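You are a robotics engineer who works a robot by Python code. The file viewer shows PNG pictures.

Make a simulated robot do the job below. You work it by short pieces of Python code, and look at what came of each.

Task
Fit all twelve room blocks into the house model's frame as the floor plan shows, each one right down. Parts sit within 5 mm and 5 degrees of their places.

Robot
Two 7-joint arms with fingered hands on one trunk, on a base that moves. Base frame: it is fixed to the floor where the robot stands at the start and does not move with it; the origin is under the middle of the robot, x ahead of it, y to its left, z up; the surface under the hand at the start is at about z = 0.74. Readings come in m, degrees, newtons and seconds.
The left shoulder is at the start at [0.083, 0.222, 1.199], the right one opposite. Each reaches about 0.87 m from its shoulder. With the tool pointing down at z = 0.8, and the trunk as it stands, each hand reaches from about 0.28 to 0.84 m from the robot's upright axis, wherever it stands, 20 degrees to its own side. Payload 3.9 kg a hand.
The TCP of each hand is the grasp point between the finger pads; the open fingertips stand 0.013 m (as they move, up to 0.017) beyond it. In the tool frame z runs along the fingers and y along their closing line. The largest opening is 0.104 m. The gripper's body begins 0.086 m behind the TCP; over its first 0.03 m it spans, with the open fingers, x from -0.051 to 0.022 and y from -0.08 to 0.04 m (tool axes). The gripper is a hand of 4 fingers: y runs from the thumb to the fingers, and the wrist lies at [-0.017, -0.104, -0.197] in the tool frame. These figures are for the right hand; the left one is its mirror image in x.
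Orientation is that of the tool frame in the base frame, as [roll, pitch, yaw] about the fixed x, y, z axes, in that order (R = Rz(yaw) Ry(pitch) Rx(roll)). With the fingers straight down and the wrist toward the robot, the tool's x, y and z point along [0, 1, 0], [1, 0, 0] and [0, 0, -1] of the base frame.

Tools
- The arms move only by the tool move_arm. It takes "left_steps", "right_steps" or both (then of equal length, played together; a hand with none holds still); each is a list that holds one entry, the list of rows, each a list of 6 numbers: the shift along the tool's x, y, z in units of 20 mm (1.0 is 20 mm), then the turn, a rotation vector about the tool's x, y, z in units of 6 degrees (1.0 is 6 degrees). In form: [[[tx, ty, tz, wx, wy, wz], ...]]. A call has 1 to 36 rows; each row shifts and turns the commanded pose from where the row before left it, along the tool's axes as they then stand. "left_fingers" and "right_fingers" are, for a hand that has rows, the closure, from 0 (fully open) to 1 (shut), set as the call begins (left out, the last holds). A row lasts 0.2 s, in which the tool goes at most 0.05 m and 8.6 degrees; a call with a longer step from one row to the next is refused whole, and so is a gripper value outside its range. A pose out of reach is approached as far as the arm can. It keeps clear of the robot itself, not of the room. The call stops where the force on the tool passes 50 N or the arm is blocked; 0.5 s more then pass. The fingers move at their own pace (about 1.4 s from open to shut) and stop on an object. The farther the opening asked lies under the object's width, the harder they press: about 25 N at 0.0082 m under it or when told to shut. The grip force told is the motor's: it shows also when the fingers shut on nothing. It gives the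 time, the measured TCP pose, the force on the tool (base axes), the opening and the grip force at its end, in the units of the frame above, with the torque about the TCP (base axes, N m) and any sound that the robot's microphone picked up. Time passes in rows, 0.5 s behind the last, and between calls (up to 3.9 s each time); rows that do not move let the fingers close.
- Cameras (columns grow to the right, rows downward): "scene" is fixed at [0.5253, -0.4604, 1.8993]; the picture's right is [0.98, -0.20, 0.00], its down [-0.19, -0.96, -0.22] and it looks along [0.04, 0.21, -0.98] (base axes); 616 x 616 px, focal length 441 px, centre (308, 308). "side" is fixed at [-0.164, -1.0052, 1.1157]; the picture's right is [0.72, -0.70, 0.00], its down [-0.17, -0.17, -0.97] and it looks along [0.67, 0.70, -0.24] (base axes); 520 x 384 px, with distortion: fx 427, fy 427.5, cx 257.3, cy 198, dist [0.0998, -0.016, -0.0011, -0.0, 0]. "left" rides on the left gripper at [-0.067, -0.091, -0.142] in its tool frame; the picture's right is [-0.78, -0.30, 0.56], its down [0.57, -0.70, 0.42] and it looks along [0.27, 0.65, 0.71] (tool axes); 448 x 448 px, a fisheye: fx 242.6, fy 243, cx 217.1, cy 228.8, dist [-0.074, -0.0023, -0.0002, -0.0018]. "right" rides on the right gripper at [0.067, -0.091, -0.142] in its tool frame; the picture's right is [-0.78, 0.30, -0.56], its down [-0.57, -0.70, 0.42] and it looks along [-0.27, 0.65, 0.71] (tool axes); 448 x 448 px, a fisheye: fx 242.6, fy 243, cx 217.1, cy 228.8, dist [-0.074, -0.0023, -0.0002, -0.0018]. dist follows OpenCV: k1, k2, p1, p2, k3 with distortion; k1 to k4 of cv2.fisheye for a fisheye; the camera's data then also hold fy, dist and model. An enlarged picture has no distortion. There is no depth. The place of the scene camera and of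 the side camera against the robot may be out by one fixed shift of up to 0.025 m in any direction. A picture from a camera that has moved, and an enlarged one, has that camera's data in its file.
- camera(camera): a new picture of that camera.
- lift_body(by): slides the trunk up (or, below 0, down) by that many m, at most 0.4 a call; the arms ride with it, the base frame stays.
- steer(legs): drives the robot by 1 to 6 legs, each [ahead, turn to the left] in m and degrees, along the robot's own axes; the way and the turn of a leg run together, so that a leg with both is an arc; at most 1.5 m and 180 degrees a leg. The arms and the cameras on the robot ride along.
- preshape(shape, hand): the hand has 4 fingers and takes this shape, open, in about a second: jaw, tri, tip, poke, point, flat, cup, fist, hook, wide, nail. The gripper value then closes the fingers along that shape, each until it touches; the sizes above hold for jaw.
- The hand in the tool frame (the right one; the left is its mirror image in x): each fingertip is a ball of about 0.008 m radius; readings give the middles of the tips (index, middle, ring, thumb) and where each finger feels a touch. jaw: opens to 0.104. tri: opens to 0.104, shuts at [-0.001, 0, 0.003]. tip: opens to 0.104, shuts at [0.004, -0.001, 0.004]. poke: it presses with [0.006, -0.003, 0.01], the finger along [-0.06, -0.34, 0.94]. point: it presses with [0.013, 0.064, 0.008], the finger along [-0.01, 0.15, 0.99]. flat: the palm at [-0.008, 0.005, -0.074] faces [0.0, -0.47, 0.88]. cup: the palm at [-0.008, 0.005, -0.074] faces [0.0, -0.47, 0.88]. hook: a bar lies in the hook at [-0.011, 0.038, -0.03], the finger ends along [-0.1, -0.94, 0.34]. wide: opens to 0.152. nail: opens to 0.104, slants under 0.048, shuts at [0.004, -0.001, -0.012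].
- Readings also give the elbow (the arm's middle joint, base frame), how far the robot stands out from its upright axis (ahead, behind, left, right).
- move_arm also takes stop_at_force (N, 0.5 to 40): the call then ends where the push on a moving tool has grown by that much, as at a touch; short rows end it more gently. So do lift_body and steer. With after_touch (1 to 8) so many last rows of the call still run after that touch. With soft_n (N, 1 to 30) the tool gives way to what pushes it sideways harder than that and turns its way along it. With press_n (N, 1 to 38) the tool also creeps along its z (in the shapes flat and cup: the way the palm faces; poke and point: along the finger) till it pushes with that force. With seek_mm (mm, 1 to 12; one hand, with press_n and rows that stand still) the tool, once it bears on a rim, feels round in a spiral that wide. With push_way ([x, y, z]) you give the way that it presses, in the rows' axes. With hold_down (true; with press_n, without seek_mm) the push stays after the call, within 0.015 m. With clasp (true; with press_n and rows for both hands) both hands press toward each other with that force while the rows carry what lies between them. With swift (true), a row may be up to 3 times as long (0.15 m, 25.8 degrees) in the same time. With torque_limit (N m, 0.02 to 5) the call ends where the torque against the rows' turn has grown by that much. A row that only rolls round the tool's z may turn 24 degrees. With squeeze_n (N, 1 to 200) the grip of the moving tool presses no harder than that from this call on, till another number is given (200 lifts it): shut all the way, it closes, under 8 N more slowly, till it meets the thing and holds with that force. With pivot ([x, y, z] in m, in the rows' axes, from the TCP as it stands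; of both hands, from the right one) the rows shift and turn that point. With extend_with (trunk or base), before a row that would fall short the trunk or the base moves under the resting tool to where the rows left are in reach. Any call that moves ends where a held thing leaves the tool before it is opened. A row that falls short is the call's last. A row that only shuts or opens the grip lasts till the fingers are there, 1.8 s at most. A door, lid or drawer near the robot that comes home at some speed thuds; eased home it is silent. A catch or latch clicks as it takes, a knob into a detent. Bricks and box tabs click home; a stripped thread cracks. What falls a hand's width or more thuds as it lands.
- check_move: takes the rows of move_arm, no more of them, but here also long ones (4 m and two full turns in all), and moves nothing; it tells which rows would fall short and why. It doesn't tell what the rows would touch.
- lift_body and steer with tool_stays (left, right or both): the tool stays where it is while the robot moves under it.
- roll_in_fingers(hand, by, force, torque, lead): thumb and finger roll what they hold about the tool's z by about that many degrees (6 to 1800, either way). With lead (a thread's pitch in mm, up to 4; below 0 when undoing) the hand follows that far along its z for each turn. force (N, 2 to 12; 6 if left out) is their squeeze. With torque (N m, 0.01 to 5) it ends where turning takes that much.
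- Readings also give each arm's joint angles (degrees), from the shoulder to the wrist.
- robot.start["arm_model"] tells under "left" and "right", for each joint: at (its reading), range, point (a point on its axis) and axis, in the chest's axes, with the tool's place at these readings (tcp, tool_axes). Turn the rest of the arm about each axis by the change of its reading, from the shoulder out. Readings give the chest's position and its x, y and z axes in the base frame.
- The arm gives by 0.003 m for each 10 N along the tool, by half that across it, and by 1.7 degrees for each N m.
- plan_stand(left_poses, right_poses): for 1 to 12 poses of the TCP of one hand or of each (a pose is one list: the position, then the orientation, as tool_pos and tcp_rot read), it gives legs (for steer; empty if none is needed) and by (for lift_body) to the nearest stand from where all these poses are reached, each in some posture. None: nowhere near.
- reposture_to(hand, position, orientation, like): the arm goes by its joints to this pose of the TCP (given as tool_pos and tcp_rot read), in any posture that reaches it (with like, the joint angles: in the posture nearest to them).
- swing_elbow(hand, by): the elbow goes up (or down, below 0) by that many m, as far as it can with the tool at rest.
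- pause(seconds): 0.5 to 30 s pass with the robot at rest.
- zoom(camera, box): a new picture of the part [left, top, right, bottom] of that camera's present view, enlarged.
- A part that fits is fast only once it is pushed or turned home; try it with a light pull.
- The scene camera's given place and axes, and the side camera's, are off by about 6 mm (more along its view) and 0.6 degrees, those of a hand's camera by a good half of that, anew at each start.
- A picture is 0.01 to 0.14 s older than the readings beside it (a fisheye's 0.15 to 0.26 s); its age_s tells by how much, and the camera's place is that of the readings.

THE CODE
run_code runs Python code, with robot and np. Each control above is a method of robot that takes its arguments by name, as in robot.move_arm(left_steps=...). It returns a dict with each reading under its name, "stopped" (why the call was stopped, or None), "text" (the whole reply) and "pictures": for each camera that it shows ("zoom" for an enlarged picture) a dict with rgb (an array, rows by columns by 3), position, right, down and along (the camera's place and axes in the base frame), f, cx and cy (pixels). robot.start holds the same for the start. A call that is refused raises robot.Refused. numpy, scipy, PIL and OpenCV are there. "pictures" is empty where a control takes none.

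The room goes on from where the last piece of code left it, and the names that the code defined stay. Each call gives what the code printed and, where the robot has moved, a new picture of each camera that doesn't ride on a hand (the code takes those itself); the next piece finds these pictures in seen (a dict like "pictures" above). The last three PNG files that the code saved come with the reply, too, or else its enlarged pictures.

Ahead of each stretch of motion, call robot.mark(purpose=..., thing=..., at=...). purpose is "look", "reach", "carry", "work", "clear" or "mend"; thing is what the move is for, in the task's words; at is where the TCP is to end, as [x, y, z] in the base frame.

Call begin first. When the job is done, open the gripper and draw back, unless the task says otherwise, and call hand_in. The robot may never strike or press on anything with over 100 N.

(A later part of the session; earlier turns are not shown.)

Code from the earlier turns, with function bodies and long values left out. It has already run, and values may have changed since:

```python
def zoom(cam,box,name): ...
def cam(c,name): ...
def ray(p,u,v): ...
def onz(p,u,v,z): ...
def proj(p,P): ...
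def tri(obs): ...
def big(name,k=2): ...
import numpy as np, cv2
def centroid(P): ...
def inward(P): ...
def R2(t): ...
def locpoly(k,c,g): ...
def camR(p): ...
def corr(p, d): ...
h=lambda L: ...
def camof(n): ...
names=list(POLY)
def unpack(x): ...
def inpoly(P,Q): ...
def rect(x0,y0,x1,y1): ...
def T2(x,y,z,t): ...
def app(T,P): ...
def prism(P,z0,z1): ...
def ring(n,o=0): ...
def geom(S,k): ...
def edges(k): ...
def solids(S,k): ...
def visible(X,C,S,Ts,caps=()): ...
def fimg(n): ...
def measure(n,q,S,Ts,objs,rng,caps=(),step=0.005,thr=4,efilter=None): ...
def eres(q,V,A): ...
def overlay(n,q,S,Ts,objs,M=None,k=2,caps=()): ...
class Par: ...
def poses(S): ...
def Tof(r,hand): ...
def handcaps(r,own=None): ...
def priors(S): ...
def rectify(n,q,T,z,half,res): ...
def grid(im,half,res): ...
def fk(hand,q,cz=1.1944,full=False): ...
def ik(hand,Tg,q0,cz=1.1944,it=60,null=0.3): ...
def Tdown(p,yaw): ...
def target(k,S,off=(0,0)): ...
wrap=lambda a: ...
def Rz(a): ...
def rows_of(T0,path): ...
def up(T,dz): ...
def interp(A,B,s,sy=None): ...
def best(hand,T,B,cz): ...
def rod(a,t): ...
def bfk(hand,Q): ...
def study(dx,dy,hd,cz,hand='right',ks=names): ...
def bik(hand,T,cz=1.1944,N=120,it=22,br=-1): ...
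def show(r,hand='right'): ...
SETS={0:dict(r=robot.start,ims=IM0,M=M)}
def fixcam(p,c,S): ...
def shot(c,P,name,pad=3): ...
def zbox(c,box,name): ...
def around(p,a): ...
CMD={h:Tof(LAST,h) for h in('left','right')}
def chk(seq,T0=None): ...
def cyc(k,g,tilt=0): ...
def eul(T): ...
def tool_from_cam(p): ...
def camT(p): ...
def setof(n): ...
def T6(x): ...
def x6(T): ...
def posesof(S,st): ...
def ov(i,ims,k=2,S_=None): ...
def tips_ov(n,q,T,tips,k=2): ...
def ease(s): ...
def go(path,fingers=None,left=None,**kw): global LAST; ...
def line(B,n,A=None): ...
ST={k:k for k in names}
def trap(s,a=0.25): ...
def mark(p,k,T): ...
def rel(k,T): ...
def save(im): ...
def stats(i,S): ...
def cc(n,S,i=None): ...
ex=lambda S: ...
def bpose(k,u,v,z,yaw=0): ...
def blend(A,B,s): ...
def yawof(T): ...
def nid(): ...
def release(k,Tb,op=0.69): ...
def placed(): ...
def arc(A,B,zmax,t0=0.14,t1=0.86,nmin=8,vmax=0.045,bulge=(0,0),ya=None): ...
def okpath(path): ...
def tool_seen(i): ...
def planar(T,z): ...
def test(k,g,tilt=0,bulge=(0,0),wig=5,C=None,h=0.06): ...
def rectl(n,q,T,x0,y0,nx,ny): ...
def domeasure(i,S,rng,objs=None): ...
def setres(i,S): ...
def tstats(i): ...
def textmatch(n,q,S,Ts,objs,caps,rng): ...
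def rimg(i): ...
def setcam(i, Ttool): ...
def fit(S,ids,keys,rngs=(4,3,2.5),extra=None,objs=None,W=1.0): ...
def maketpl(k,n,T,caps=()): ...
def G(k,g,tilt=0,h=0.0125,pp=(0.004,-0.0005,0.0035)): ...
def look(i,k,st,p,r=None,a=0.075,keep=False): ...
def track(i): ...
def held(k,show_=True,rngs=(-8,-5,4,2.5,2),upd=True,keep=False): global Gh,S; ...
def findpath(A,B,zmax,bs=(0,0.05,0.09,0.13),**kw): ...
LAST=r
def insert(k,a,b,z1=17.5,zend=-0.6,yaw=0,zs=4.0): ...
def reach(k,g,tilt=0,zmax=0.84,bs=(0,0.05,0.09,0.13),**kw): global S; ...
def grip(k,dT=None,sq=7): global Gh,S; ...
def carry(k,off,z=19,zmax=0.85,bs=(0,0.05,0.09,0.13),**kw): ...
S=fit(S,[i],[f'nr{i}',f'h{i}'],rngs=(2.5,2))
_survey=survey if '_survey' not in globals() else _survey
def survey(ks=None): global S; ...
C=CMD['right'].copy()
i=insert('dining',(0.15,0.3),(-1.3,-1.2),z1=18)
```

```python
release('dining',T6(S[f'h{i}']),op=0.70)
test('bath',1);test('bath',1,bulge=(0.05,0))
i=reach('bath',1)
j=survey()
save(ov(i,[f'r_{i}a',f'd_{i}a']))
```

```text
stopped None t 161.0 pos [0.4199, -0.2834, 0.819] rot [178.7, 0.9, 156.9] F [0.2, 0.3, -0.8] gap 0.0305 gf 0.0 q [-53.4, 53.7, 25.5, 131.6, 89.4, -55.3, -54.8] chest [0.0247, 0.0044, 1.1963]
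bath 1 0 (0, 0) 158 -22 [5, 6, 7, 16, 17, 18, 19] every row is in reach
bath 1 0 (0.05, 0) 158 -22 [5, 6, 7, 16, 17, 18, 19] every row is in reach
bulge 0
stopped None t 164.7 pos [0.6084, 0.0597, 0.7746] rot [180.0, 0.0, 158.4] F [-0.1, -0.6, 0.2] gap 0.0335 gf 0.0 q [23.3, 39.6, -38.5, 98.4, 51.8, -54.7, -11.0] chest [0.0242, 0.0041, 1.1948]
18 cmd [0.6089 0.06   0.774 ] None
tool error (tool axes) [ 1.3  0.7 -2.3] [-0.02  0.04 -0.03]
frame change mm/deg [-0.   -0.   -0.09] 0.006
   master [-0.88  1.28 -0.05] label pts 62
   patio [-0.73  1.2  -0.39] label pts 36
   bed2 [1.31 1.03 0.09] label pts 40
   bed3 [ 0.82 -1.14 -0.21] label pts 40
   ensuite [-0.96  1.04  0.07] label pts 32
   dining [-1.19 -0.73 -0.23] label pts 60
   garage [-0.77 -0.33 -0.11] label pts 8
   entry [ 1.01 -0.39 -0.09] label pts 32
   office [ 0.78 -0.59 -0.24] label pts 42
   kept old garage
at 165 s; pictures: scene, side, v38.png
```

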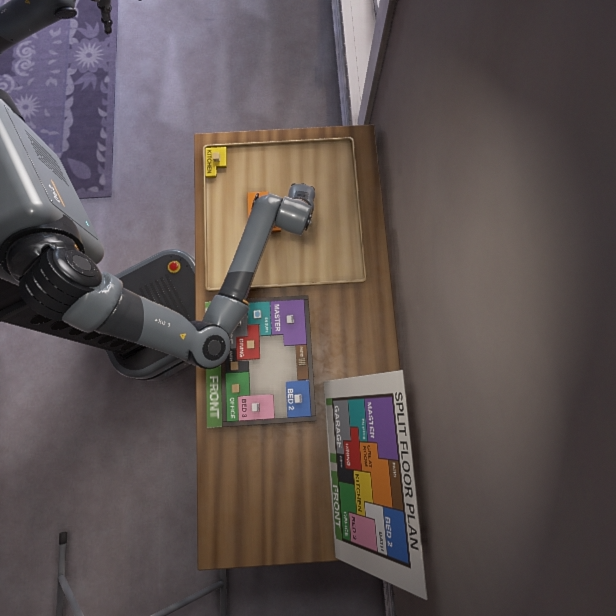

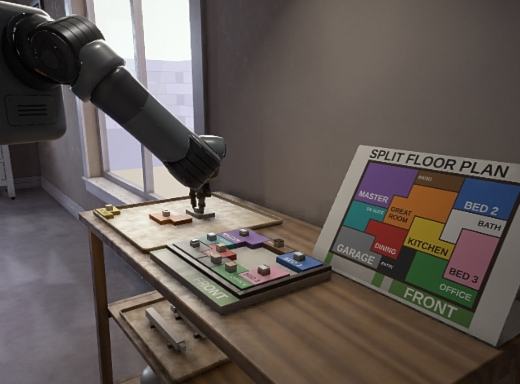

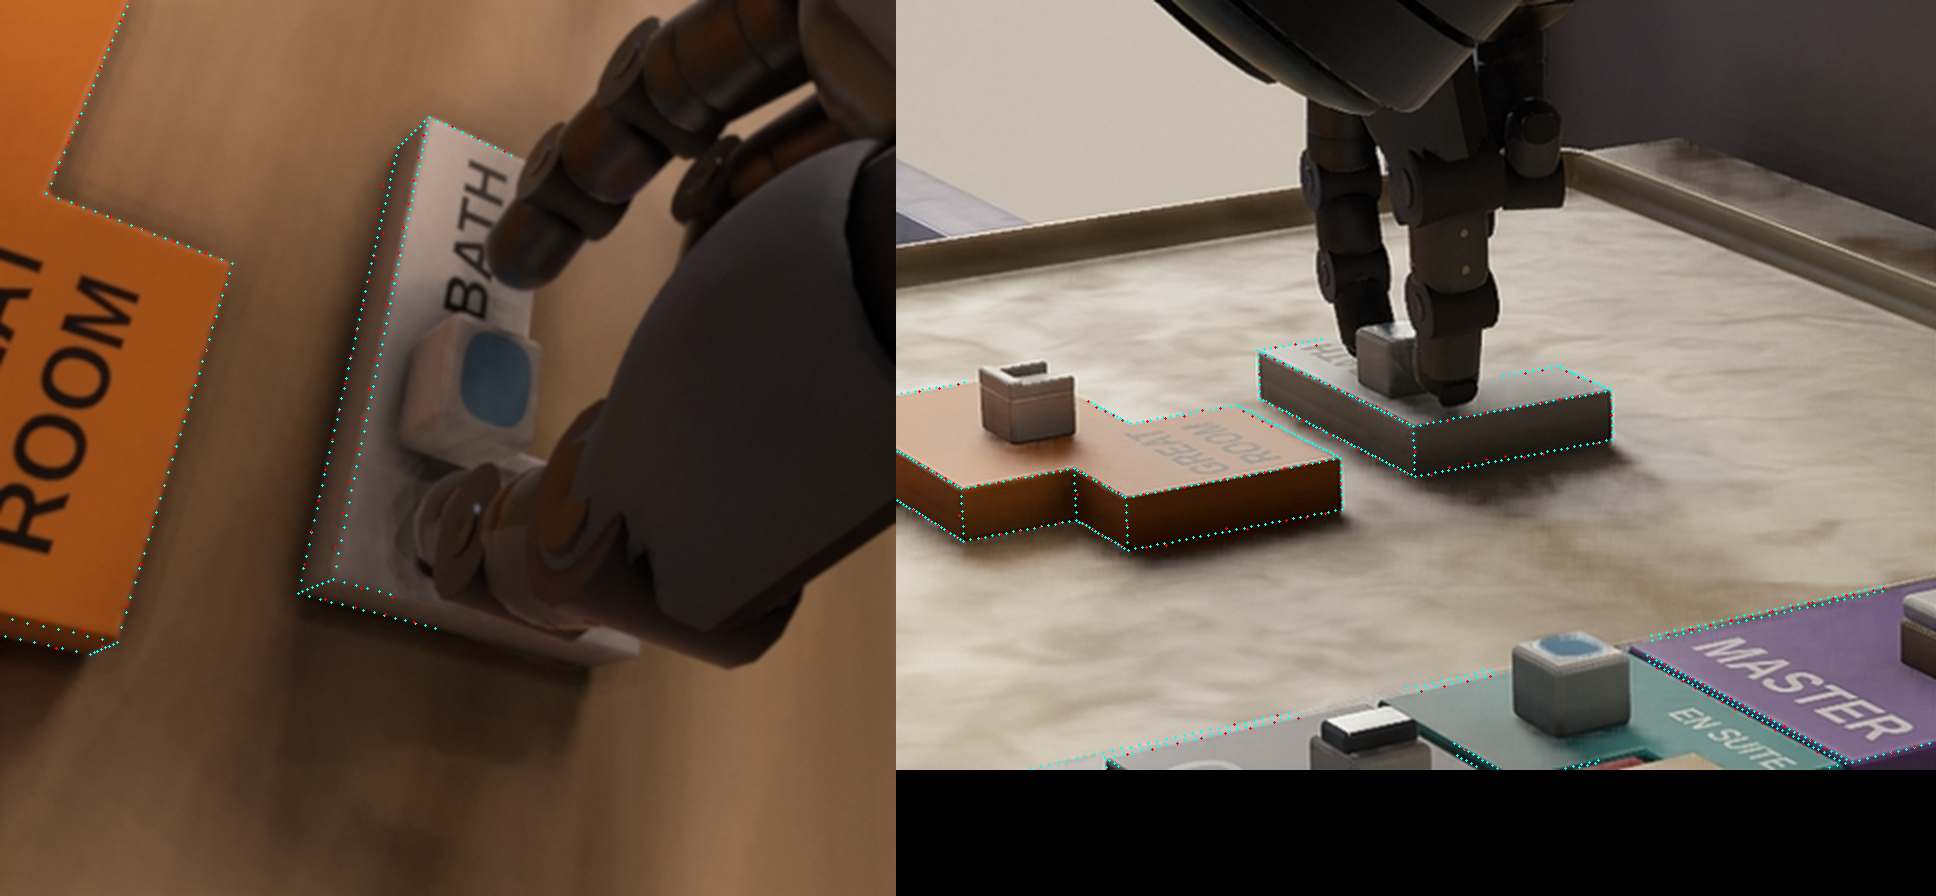

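```python
j=grip('bath',sq=7)
assert all(LAST['right_touch'][a] is not None for a in(0,3))
i=carry('bath',(-1.5,0),z=20,t0=0.12)
```

```text
stopped None t 166.2 pos [0.6084, 0.0597, 0.7748] rot [180.0, 0.1, 158.4] F [-0.7, 0.4, -0.5] gap 0.0145 gf 6.8 q [23.3, 39.6, -38.5, 98.4, 51.8, -54.7, -10.9] chest [0.0241, 0.0042, 1.1948]
[[0.0065, 0.008, 0.0056], None, None, [0.0007, -0.0108, 0.002]] [-0.06, 0.0, -0.1]
tool error (tool axes) [1.1 0.6 1.4] [ 0.16  0.12 -0.06]
moved by grip [ 1.5066 -0.5476] 2.6036650268352983
bulge 0
stopped None t 173.4 pos [0.4631, -0.4172, 0.8097] rot [179.7, -0.1, -24.1] F [0.1, 0.2, 0.3] gap 0.0159 gf 6.5 q [-4.5, 4.6, 26.6, 107.1, -32.5, -111.9, 93.5] chest [0.0256, 0.0047, 1.1952]
35
tool error (tool axes) [ 0.8 -0.3  0.8] [-0.22  0.05 -0.02]
expected [-1.5  0.  20.   0.   0.   0. ] 
measured [-2.15  1.47 20.61  0.62 -0.25 -0.65]
{'s_58a': (15, 1.06), 'd_58a': (62, 0.33), 'r_58a': (51, 0.49), 'r_58d': (12, 0.83), 'r_58e': (19, 0.2), 'r_58f': (10, 0.11)}
{'s_58a': {'bed2': (17, [-0.1, -0.1]), 'bath': (4, [-0.4, 0.3]), 'bed3': (20, [0.0, -0.0]), 'dining': (6, [-0.0, -0.1]), 'entry': (7, [-0.0, -0.1]), 'office': (21, [-0.0, -0.0])}, 'r_58a': {'bed2': (14, [-0.1, 0.1]), 'bath': (7, [-0.2, 0.1])}, 'r_58c': {'bed2': (10, [0.0, 0.1])}, 'r_58d': {'bath': (5, [-0.3, -0.1])}, 'r_58f': {'frame': (16, [0.2, -0.1]), 'dining': (11, [0.0, 0.1]), 'garage': (11, [-0.1, 0.0]), 'entry': (9, [-0.0, 0.0])}}
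at 173 s; pictures: scene, side, v39.png
```

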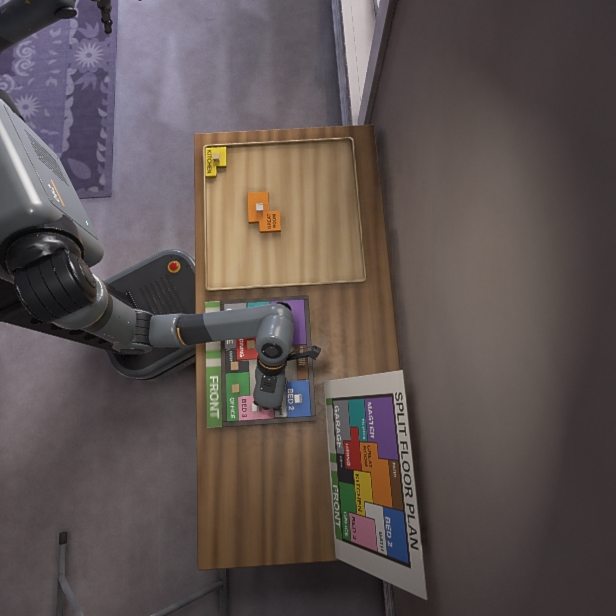

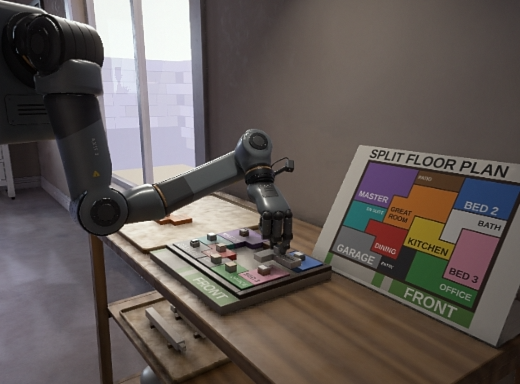

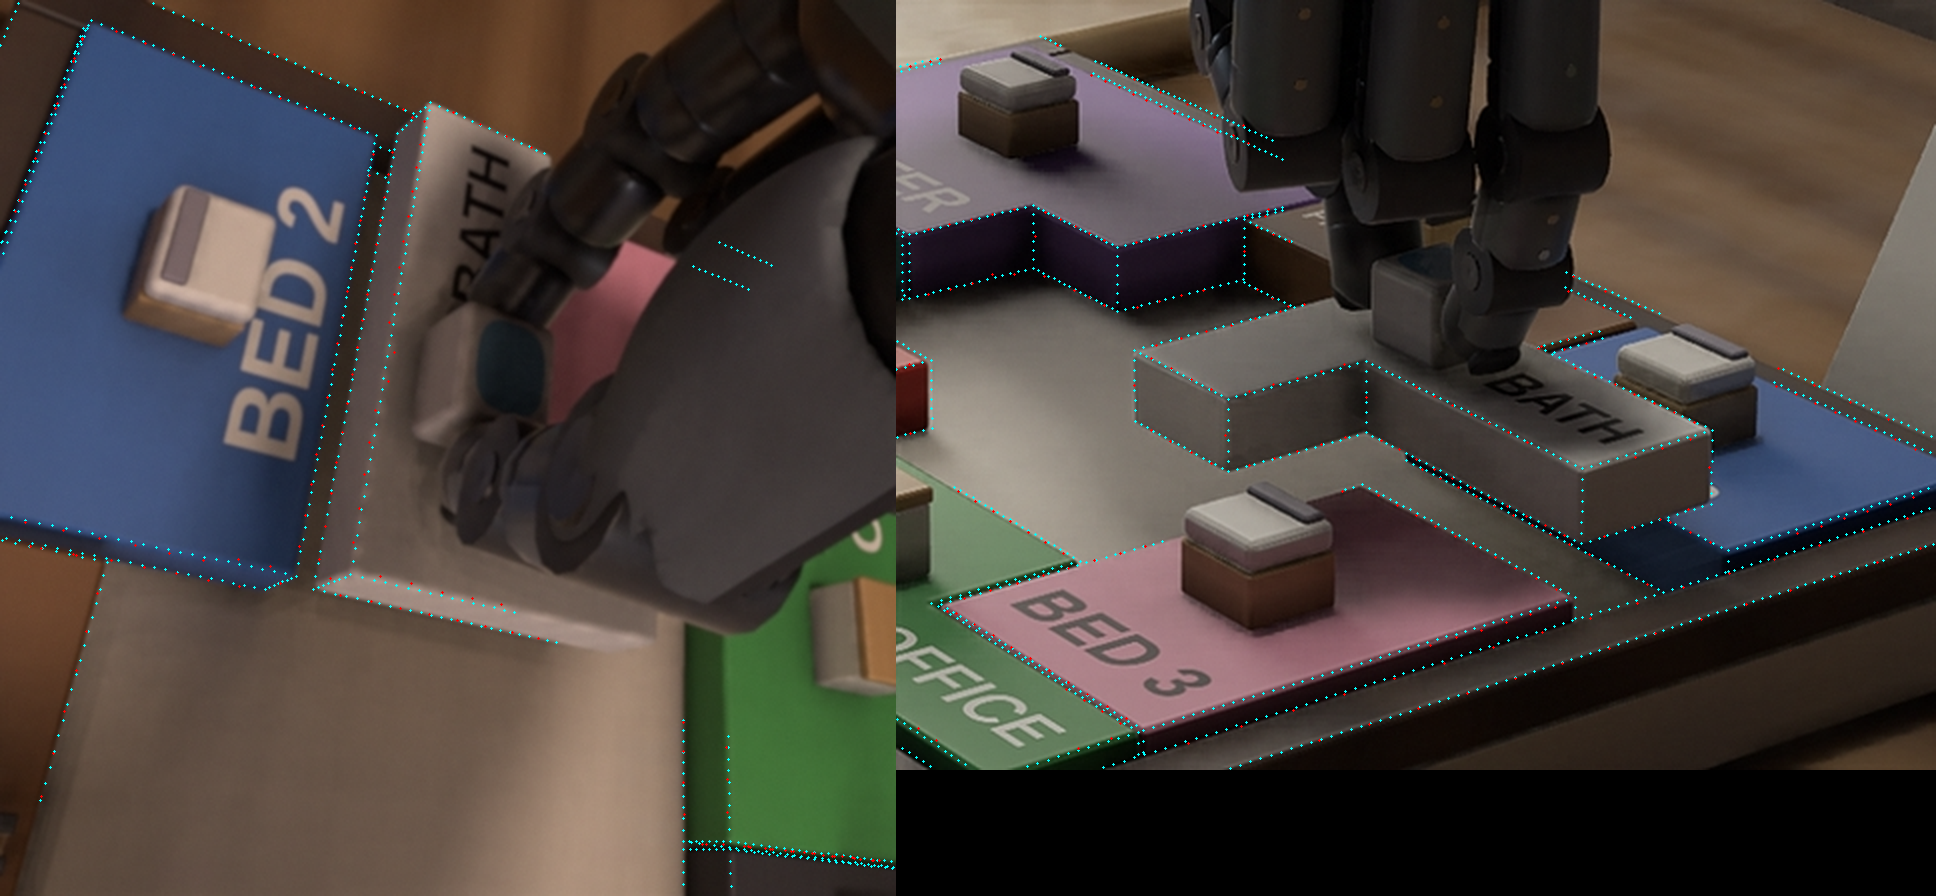

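```python
i=insert('bath',(-1.3,0),(1.0,1.7),z1=18.3)
```

```text
stopped None t 175.8 pos [0.4626, -0.4222, 0.79] rot [-179.9, 0.6, -23.6] F [-0.4, 0.7, -0.9] gap 0.0155 gf 7.4 q [-4.9, 4.2, 27.0, 104.4, -31.7, -109.0, 94.3] chest [0.0254, 0.0047, 1.1952]
tool error (tool axes) [ 1.1 -0.8 -0.1] [-0.01  0.08  0.09]
expected [ 1.   1.7 -0.6  0.   0.   0. ] 
measured [ 1.    1.77 -0.66 -0.71 -0.97 -0.08]
{'s_59a': (18, 0.55), 'd_59a': (19, 0.58), 'r_59a': (31, 0.3), 'r_59d': (8, 0.61), 'r_59e': (13, 0.26), 'r_59f': (10, 0.22)}
{'s_59a': {'bed2': (17, [-0.2, -0.0]), 'bath': (5, [-0.3, 0.2]), 'bed3': (20, [0.0, -0.0]), 'entry': (5, [-0.0, -0.1]), 'office': (21, [-0.0, -0.1])}, 'r_59a': {'bed2': (13, [0.0, 0.2]), 'bath': (6, [-0.2, 0.0])}, 'r_59d': {'bed2': (2, [-0.2, 0.2]), 'bath': (6, [-0.1, -0.2])}, 'r_59f': {'frame': (12, [0.0, -0.1]), 'dining': (10, [0.0, 0.1]), 'garage': (7, [-0.0, 0.0]), 'entry': (9, [-0.1, 0.0])}}
at 176 s; pictures: scene, side, v40.png
```

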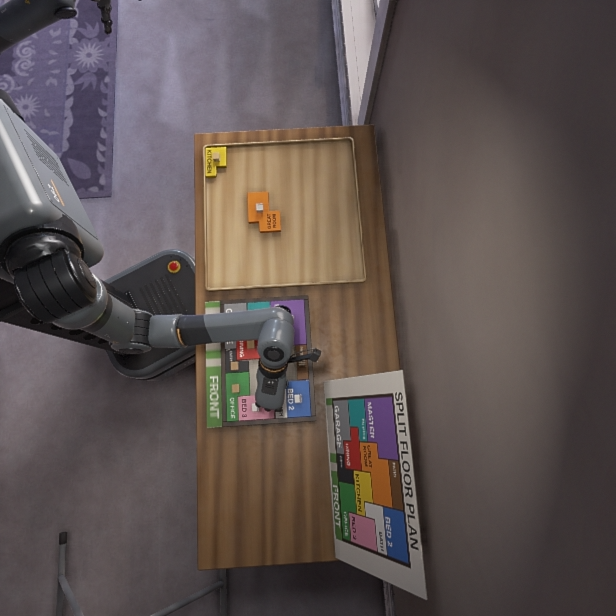

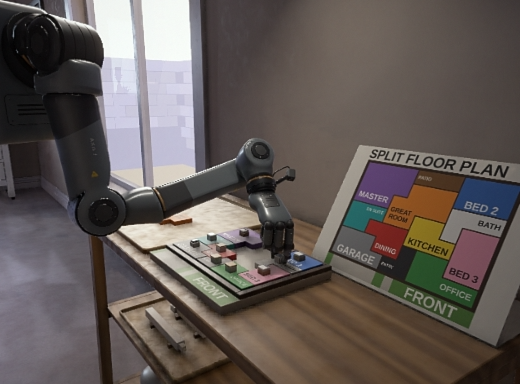

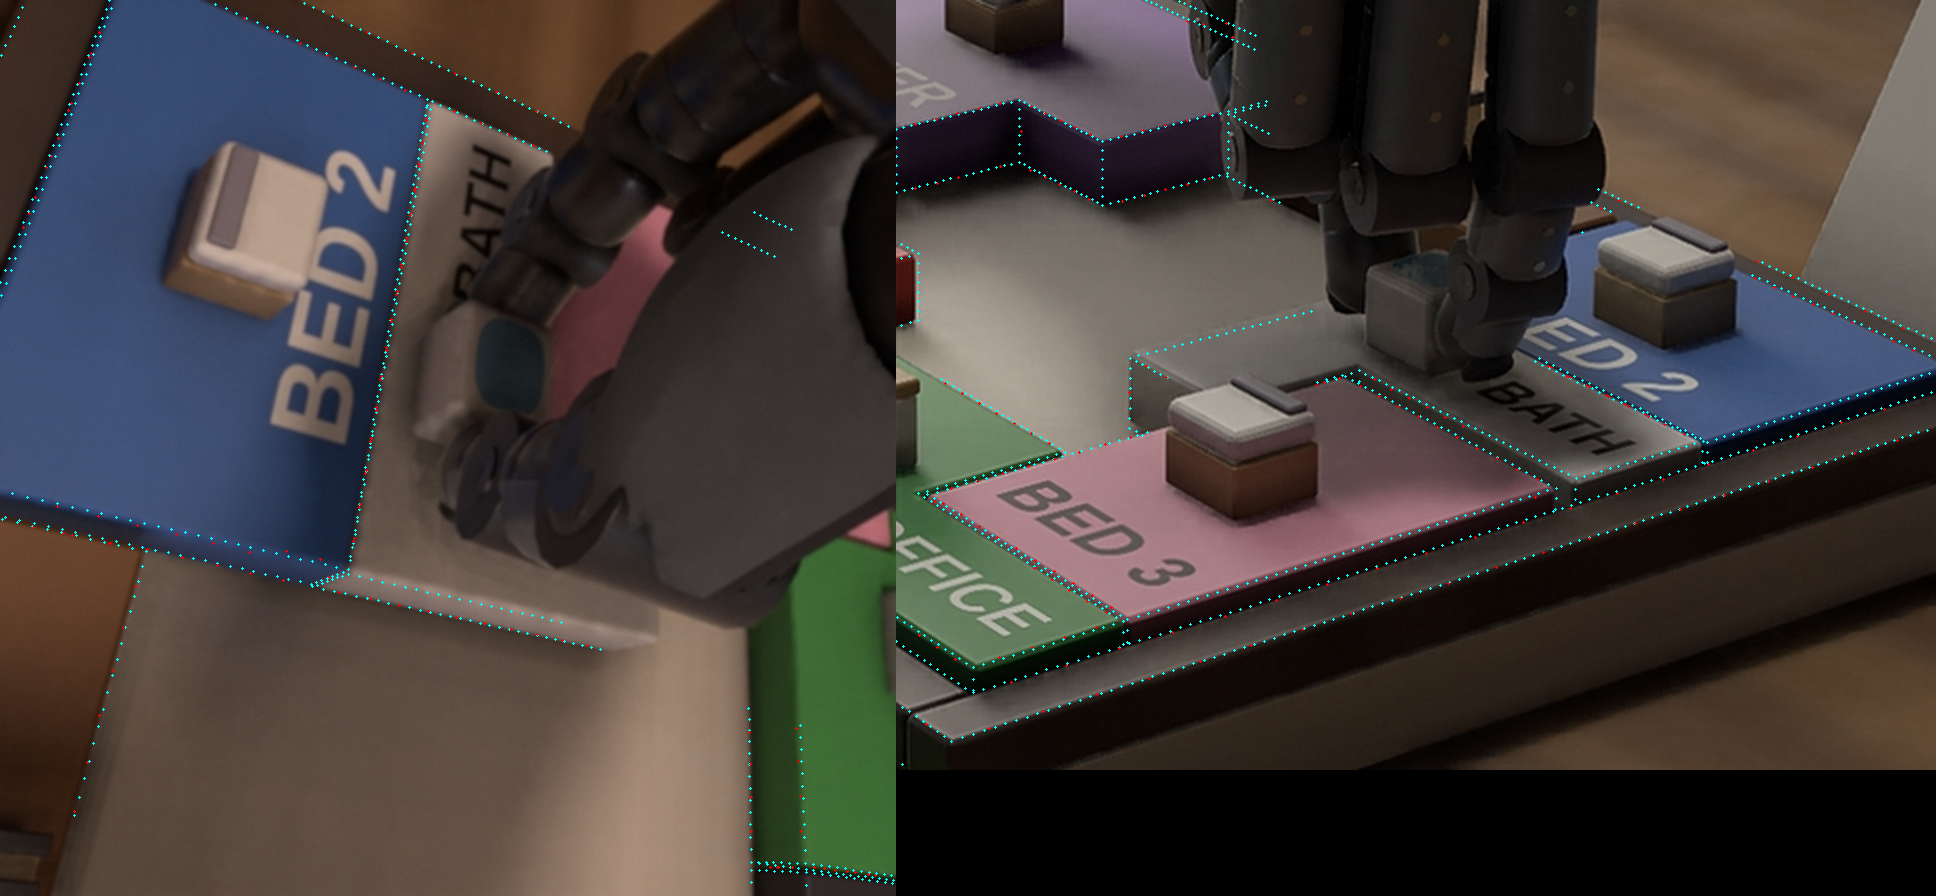

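```python
release('bath',T6(S[f'h{i}']),op=0.70)
for k,g in[('great',0),('great',1),('kitchen',2),('kitchen',3)]:
    for b in(0,0.06): test(k,g,bulge=(b,0))
```

```text
stopped None t 178.1 pos [0.4636, -0.4222, 0.8189] rot [-179.9, 0.6, -23.6] F [-0.6, 0.4, 0.2] gap 0.0291 gf 0.1 q [-3.8, 5.2, 27.7, 107.7, -32.2, -112.8, 91.3] chest [0.0255, 0.0047, 1.1952]
great 0 0 (0, 0) 67 247 [7, 8, 9, 19, 20, 21, 22] every row is in reach
great 0 0 (0.06, 0) 67 247 [7, 8, 9, 19, 20, 21, 22] every row is in reach
great 1 0 (0, 0) 158 -22 [10, 11, 12, 21, 22, 23, 24] every row is in reach
great 1 0 (0.06, 0) 158 -22 [10, 11, 12, 21, 22, 23, 24] every row is in reach
kitchen 2 0 (0, 0) 66 67 [9, 10, 11, 20, 21, 22, 23] : row 6, 7, 8, 9, 10, 11, 12, 18, 19, 20, 21 (row 6: the arm would meet the robot's body; short by 0.065 m and 8.0 degrees; another posture of the arm
kitchen 2 0 (0.06, 0) 66 67 [9, 10, 11, 20, 21, 22, 23] : row 6, 7, 8, 9, 10, 11, 12 (row 6: the arm would meet the robot's body; short by 0.065 m and 8.0 degrees; another posture of the arm reaches the las
kitchen 3 0 (0, 0) 158 158 [10, 11, 12, 21, 22, 23, 24] every row is in reach
kitchen 3 0 (0.06, 0) 158 158 [10, 11, 12, 21, 22, 23, 24] every row is in reach
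at 178 s; pictures: scene, side
```

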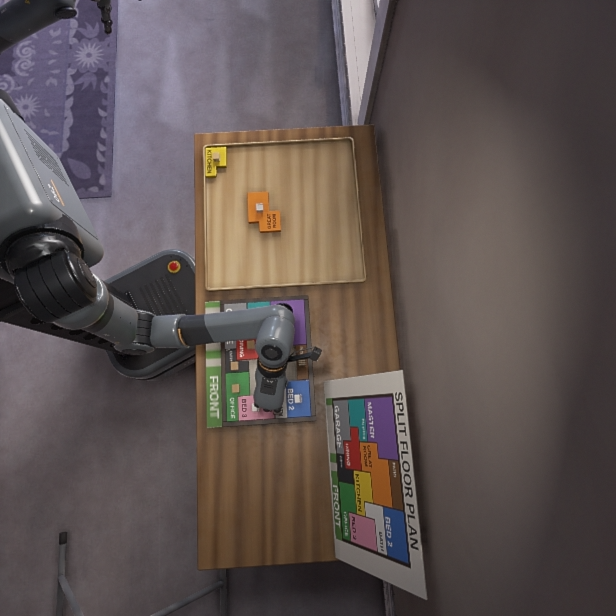

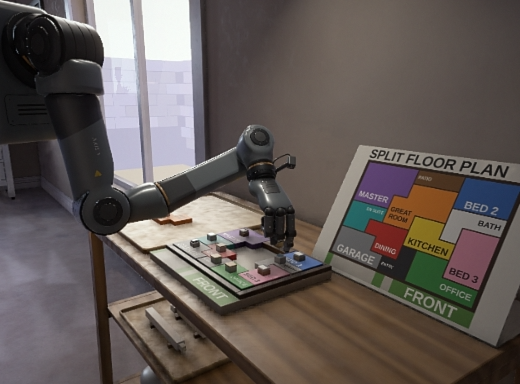

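```python
i=reach('great',0)
j=survey()
save(ov(i,[f'r_{i}a',f'd_{i}a']))
```

```text
bulge 0
stopped None t 182.9 pos [0.5065, 0.0846, 0.7736] rot [-180.0, 0.1, 67.3] F [-0.3, -0.5, 0.2] gap 0.0326 gf 0.1 q [6.8, 5.4, -44.4, 98.2, -28.7, -96.1, 83.1] chest [0.0256, 0.0048, 1.1949]
23 cmd [0.507  0.0846 0.774 ] None
tool error (tool axes) [ 0.6 -2.2  0.5] [ 0.05 -0.05  0.05]
frame change mm/deg [-0.01  0.   -0.14] 0.009
   master [-0.89  1.3  -0.03] label pts 62
   patio [-0.72  1.22 -0.38] label pts 36
   bed2 [1.32 1.08 0.07] label pts 40
   bath [ 0.92  1.84 -0.15] label pts 28
   bed3 [ 0.82 -1.14 -0.19] label pts 40
   ensuite [-0.98  1.09  0.01] label pts 32
   dining [-1.2  -0.75 -0.19] label pts 60
   garage [-0.76 -0.46  0.05] label pts 102
   entry [ 1.02 -0.41 -0.15] label pts 36
   office [ 0.79 -0.56 -0.27] label pts 42
at 183 s; pictures: scene, side, v41.png
```

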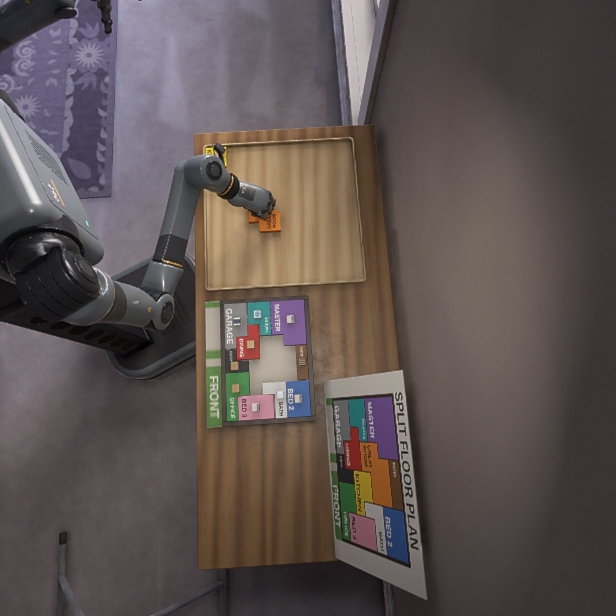

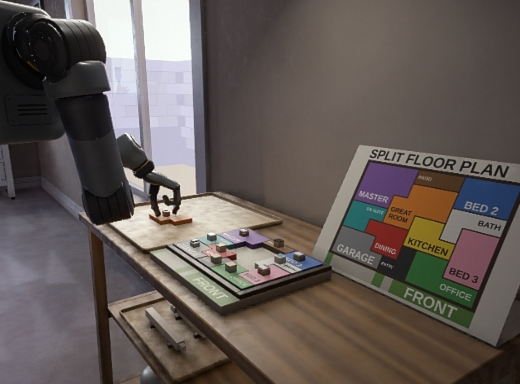

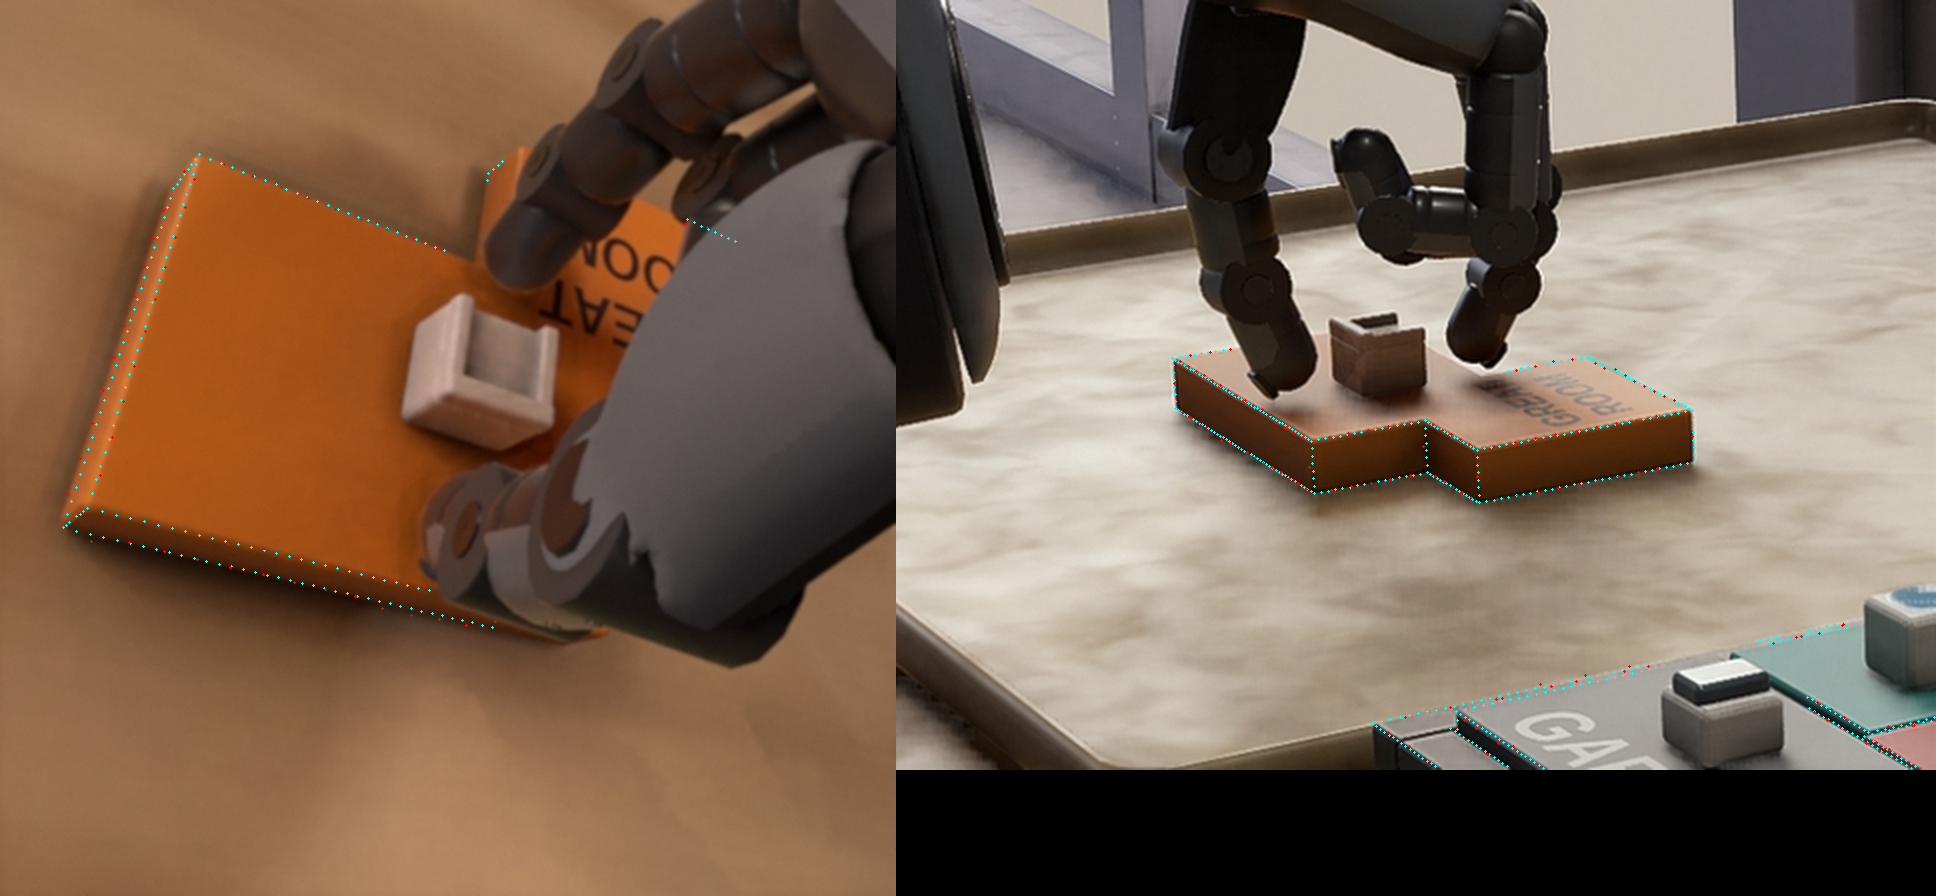

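```python
C=CMD['right'].copy();C[:3,3]+=C[:3,:3]@np.array([0,0.0012,0.0007])
j=grip('great',C,sq=8)
assert all(LAST['right_touch'][a] is not None for a in(0,3))
i=carry('great',(-0.8,-1.0),z=21,t0=0.12)
```

```text
stopped None t 184.2 pos [0.507, 0.083, 0.7731] rot [-180.0, 0.1, 67.3] F [-0.8, -0.2, 0.4] gap 0.012 gf 8.0 q [7.3, 6.3, -44.8, 98.3, -27.7, -96.3, 83.8] chest [0.0254, 0.0048, 1.1954]
[[0.0058, 0.0063, 0.0038], None, None, [0.0007, -0.0112, 0.0028]] [-0.06, 0.16, 0.1]
tool error (tool axes) [ 0.  -1.6  0.1] [-0.05 -0.12  0.05]
moved by grip [-0.102   0.6088] 0.5595844495022086
bulge 0
stopped None t 191.1 pos [0.4902, -0.3295, 0.8104] rot [-180.0, 0.1, -113.3] F [0.2, -0.4, -0.3] gap 0.0125 gf 8.1 q [-2.0, 75.3, -12.9, 98.6, 102.1, -101.0, -127.6] chest [0.0243, 0.0037, 1.1957]
34
tool error (tool axes) [ 0.4 -1.4  0.1] [ 0.01  0.05 -0.08]
expected [-0.8 -1.  21.   0.   0.   0. ] 
measured [ 1.01  0.87 20.78  1.68 -3.85  0.97]
{'s_63a': (6, 0.34), 'd_63a': (83, 0.37), 'r_63a': (68, 0.34), 'r_63c': (39, 0.25), 'r_63d': (10, 0.35), 'r_63e': (35, 0.36), 'r_63f': (14, 0.33)}
{'s_63a': {'master': (24, [0.0, -0.0]), 'bed2': (13, [-0.1, -0.1]), 'bath': (3, [-0.1, 0.0]), 'ensuite': (15, [-0.0, -0.1]), 'dining': (15, [-0.1, -0.1]), 'garage': (20, [-0.0, -0.1]), 'entry': (9, [-0.1, -0.1])}, 'r_63a': {'patio': (7, [-0.1, 0.1]), 'great': (3, [-0.4, 0.4]), 'dining': (11, [0.0, 0.1]), 'garage': (2, [0.1, 0.1])}, 'r_63c': {'bed2': (15, [0.1, 0.0]), 'bath': (14, [-0.1, 0.0])}, 'r_63d': {'frame': (24, [0.1, -0.1]), 'dining': (11, [-0.0, 0.0]), 'garage': (7, [0.0, 0.0]), 'entry': (6, [-0.1, 0.0]), 'office': (3, [-0.3, 0.5])}, 'r_63e': {'patio': (7, [0.0, 0.1])}, 'r_63f': {'patio': (7, [0.0, 0.1])}}
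at 191 s; pictures: scene, side, v42.png
```

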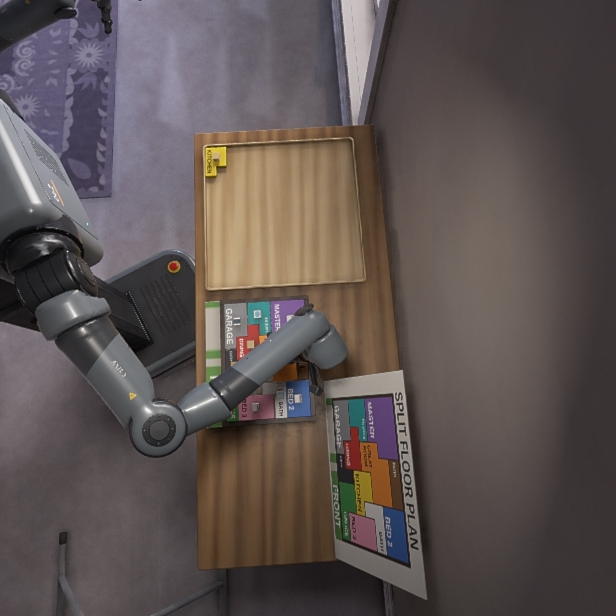

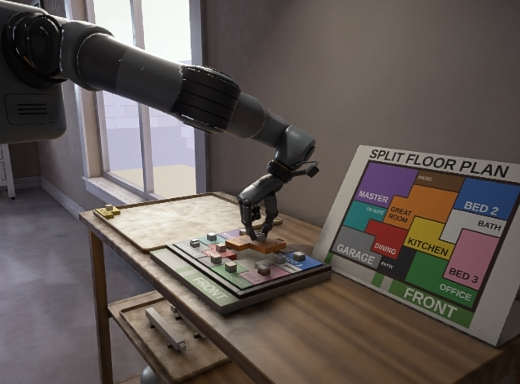

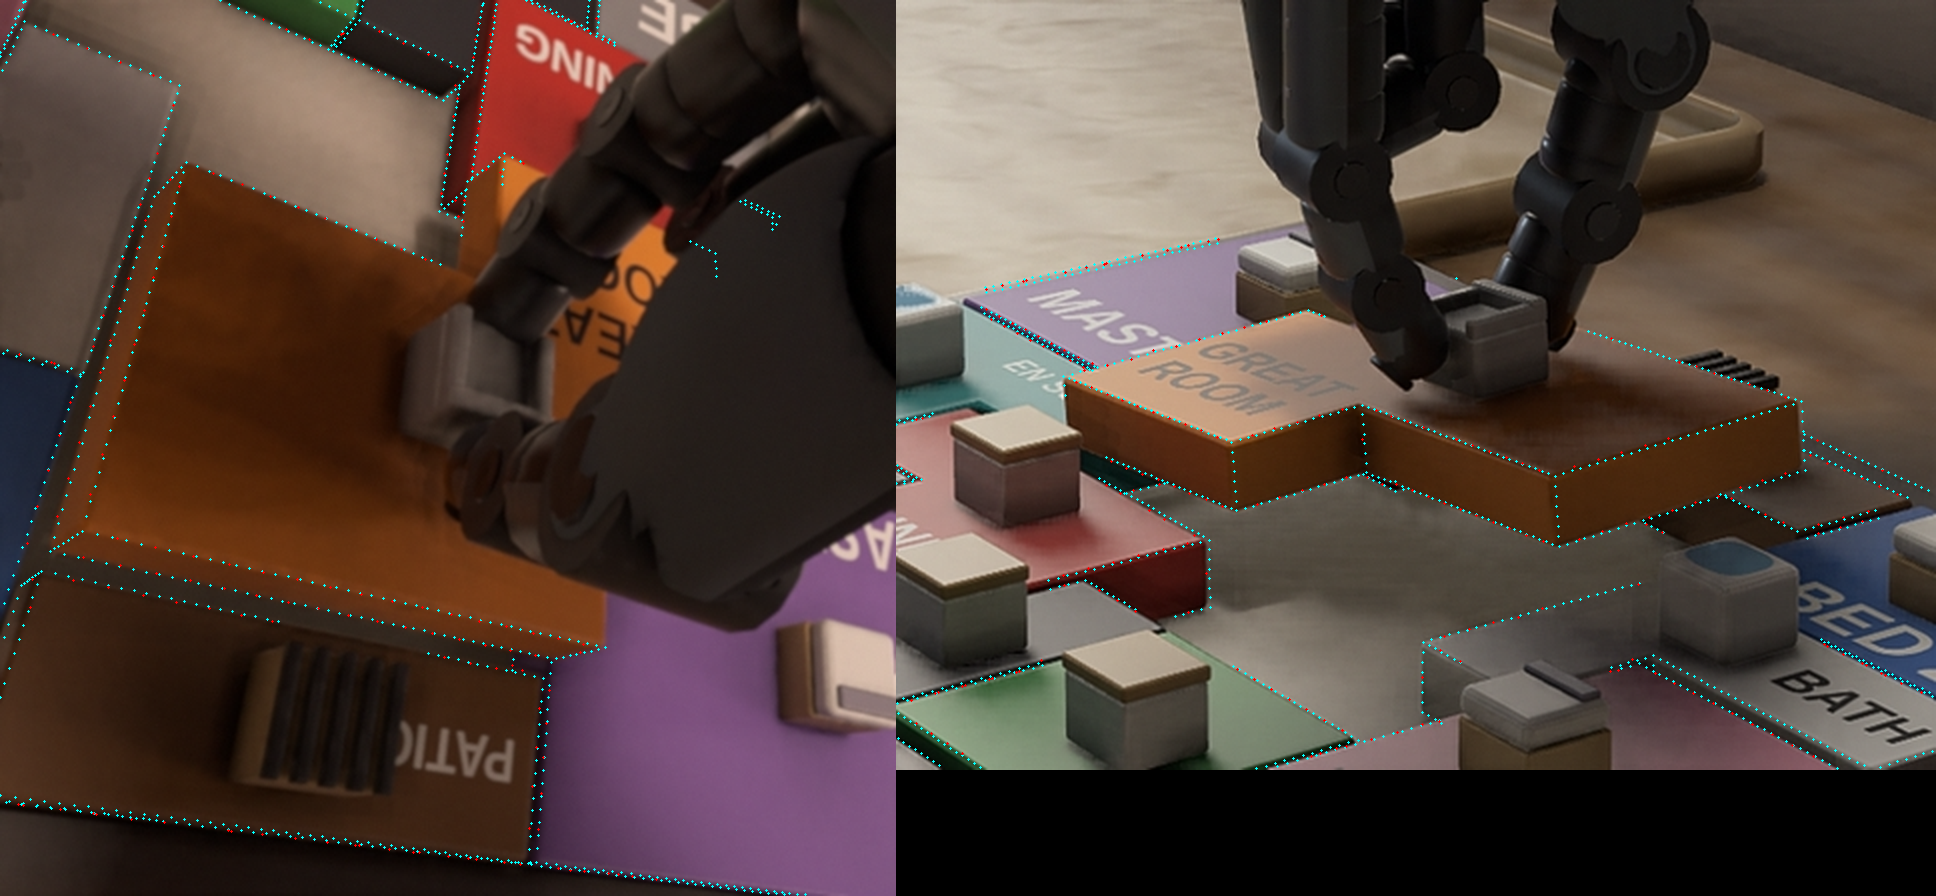

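```python
i=insert('great',(0,0.15),(-1.4,1.7),z1=19)
```

```text
stopped None t 193.6 pos [0.4902, -0.3281, 0.7886] rot [177.5, 3.2, -114.4] F [-0.7, -0.4, -0.4] gap 0.0129 gf 8.0 q [-0.6, 71.8, -14.2, 93.3, 102.2, -101.2, -131.6] chest [0.0241, 0.0038, 1.1957]
tool error (tool axes) [ 0.6 -0.5 -0.1] [ 0.12  0.13 -0.09]
expected [-1.4  1.7 -0.6  0.   0.   0. ] 
measured [-1.49  0.53 -0.5  -0.46 -0.    0.07]
{'s_64a': (11, 0.78), 'd_64a': (61, 0.21), 'r_64a': (37, 0.52), 'r_64c': (25, 1.35), 'r_64d': (9, 0.72), 'r_64e': (16, 0.28), 'r_64f': (6, 0.22)}
{'s_64a': {'master': (28, [-0.0, -0.0]), 'bed2': (13, [-0.1, -0.1]), 'great': (5, [0.2, 0.1]), 'bath': (3, [-0.1, 0.0]), 'ensuite': (16, [-0.0, -0.1]), 'dining': (15, [-0.1, -0.1]), 'garage': (13, [-0.1, -0.1]), 'entry': (6, [-0.1, -0.1])}, 'r_64a': {'patio': (7, [-0.0, 0.1]), 'great': (2, [-0.3, 0.1])}, 'r_64c': {'bed2': (13, [0.1, -0.0]), 'bath': (13, [-0.2, -0.0])}, 'r_64d': {'frame': (13, [0.1, -0.1]), 'dining': (11, [-0.1, 0.1]), 'garage': (9, [-0.1, 0.1]), 'entry': (5, [-0.2, 0.0]), 'office': (3, [-0.3, 0.6])}, 'r_64e': {'patio': (7, [0.0, 0.1])}, 'r_64f': {'patio': (7, [0.0, 0.1])}}
at 194 s; pictures: scene, side, v43.png
```

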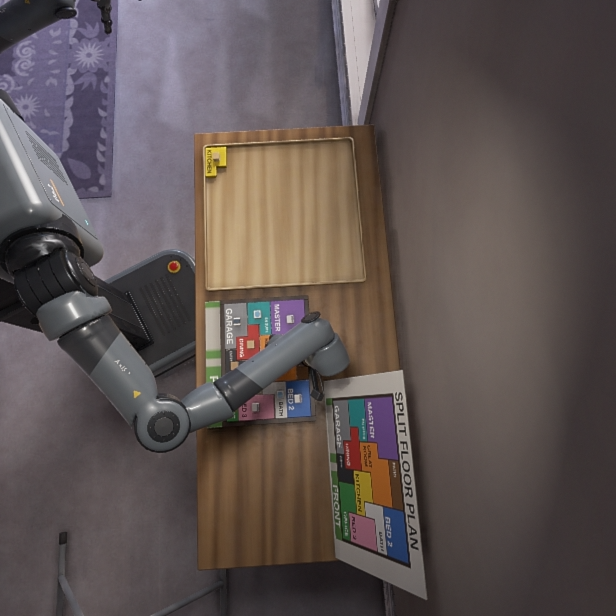

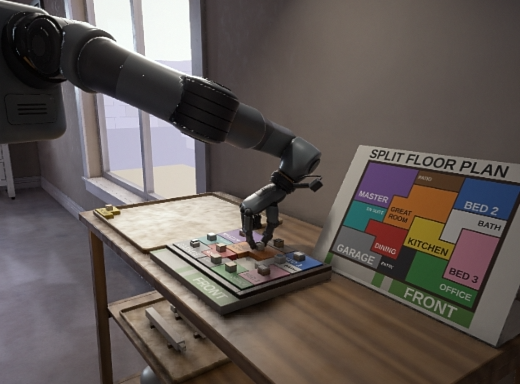

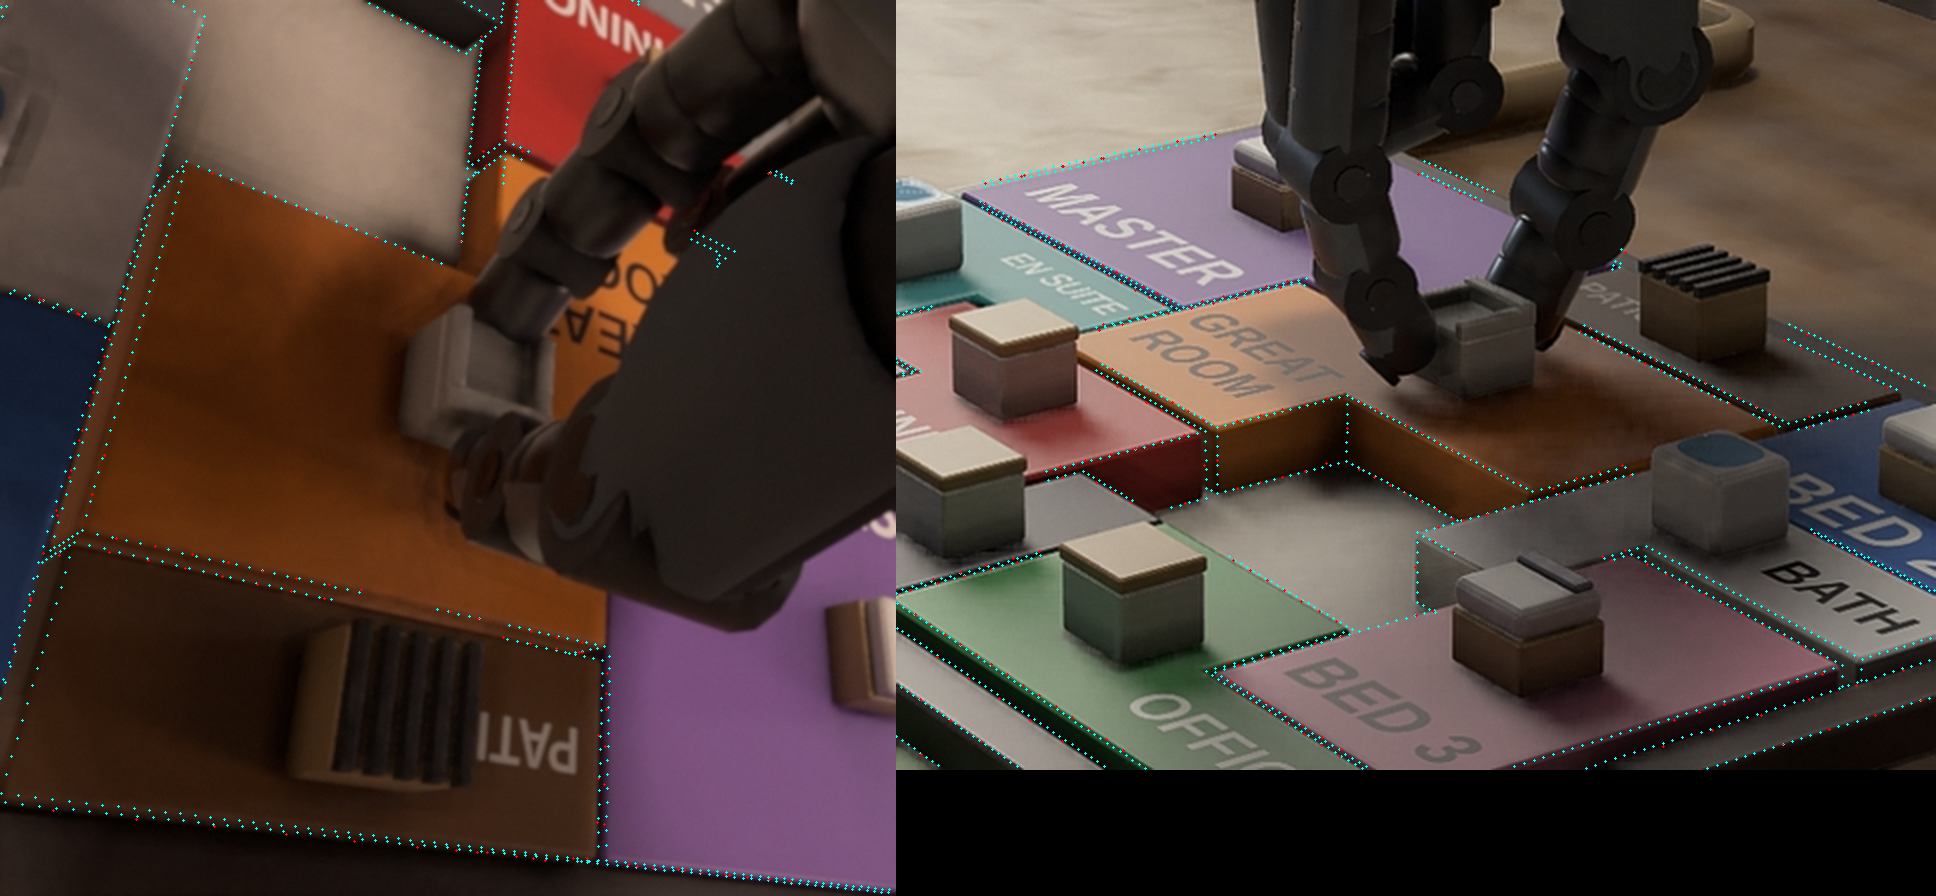

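```python
release('great',T6(S[f'h{i}']),op=0.73)
for k,g in[('kitchen',0),('kitchen',3)]:
    for b in(0,0.06): test(k,g,bulge=(b,0))
```

```text
stopped None t 195.6 pos [0.4899, -0.3284, 0.8188] rot [177.5, 3.2, -114.4] F [-0.1, 0.1, 0.4] gap 0.027 gf 0.1 q [-2.6, 75.0, -10.5, 96.7, 105.6, -102.5, -129.5] chest [0.024, 0.0038, 1.1957]
kitchen 0 0 (0, 0) 246 247 [8, 9, 10, 19, 20, 21, 22] every row is in reach
kitchen 0 0 (0.06, 0) 246 247 [8, 9, 10, 19, 20, 21, 22] every row is in reach
kitchen 3 0 (0, 0) 158 158 [8, 9, 10, 19, 20, 21, 22] every row is in reach
kitchen 3 0 (0.06, 0) 158 158 [8, 9, 10, 19, 20, 21, 22] every row is in reach
at 196 s; pictures: scene, side
```

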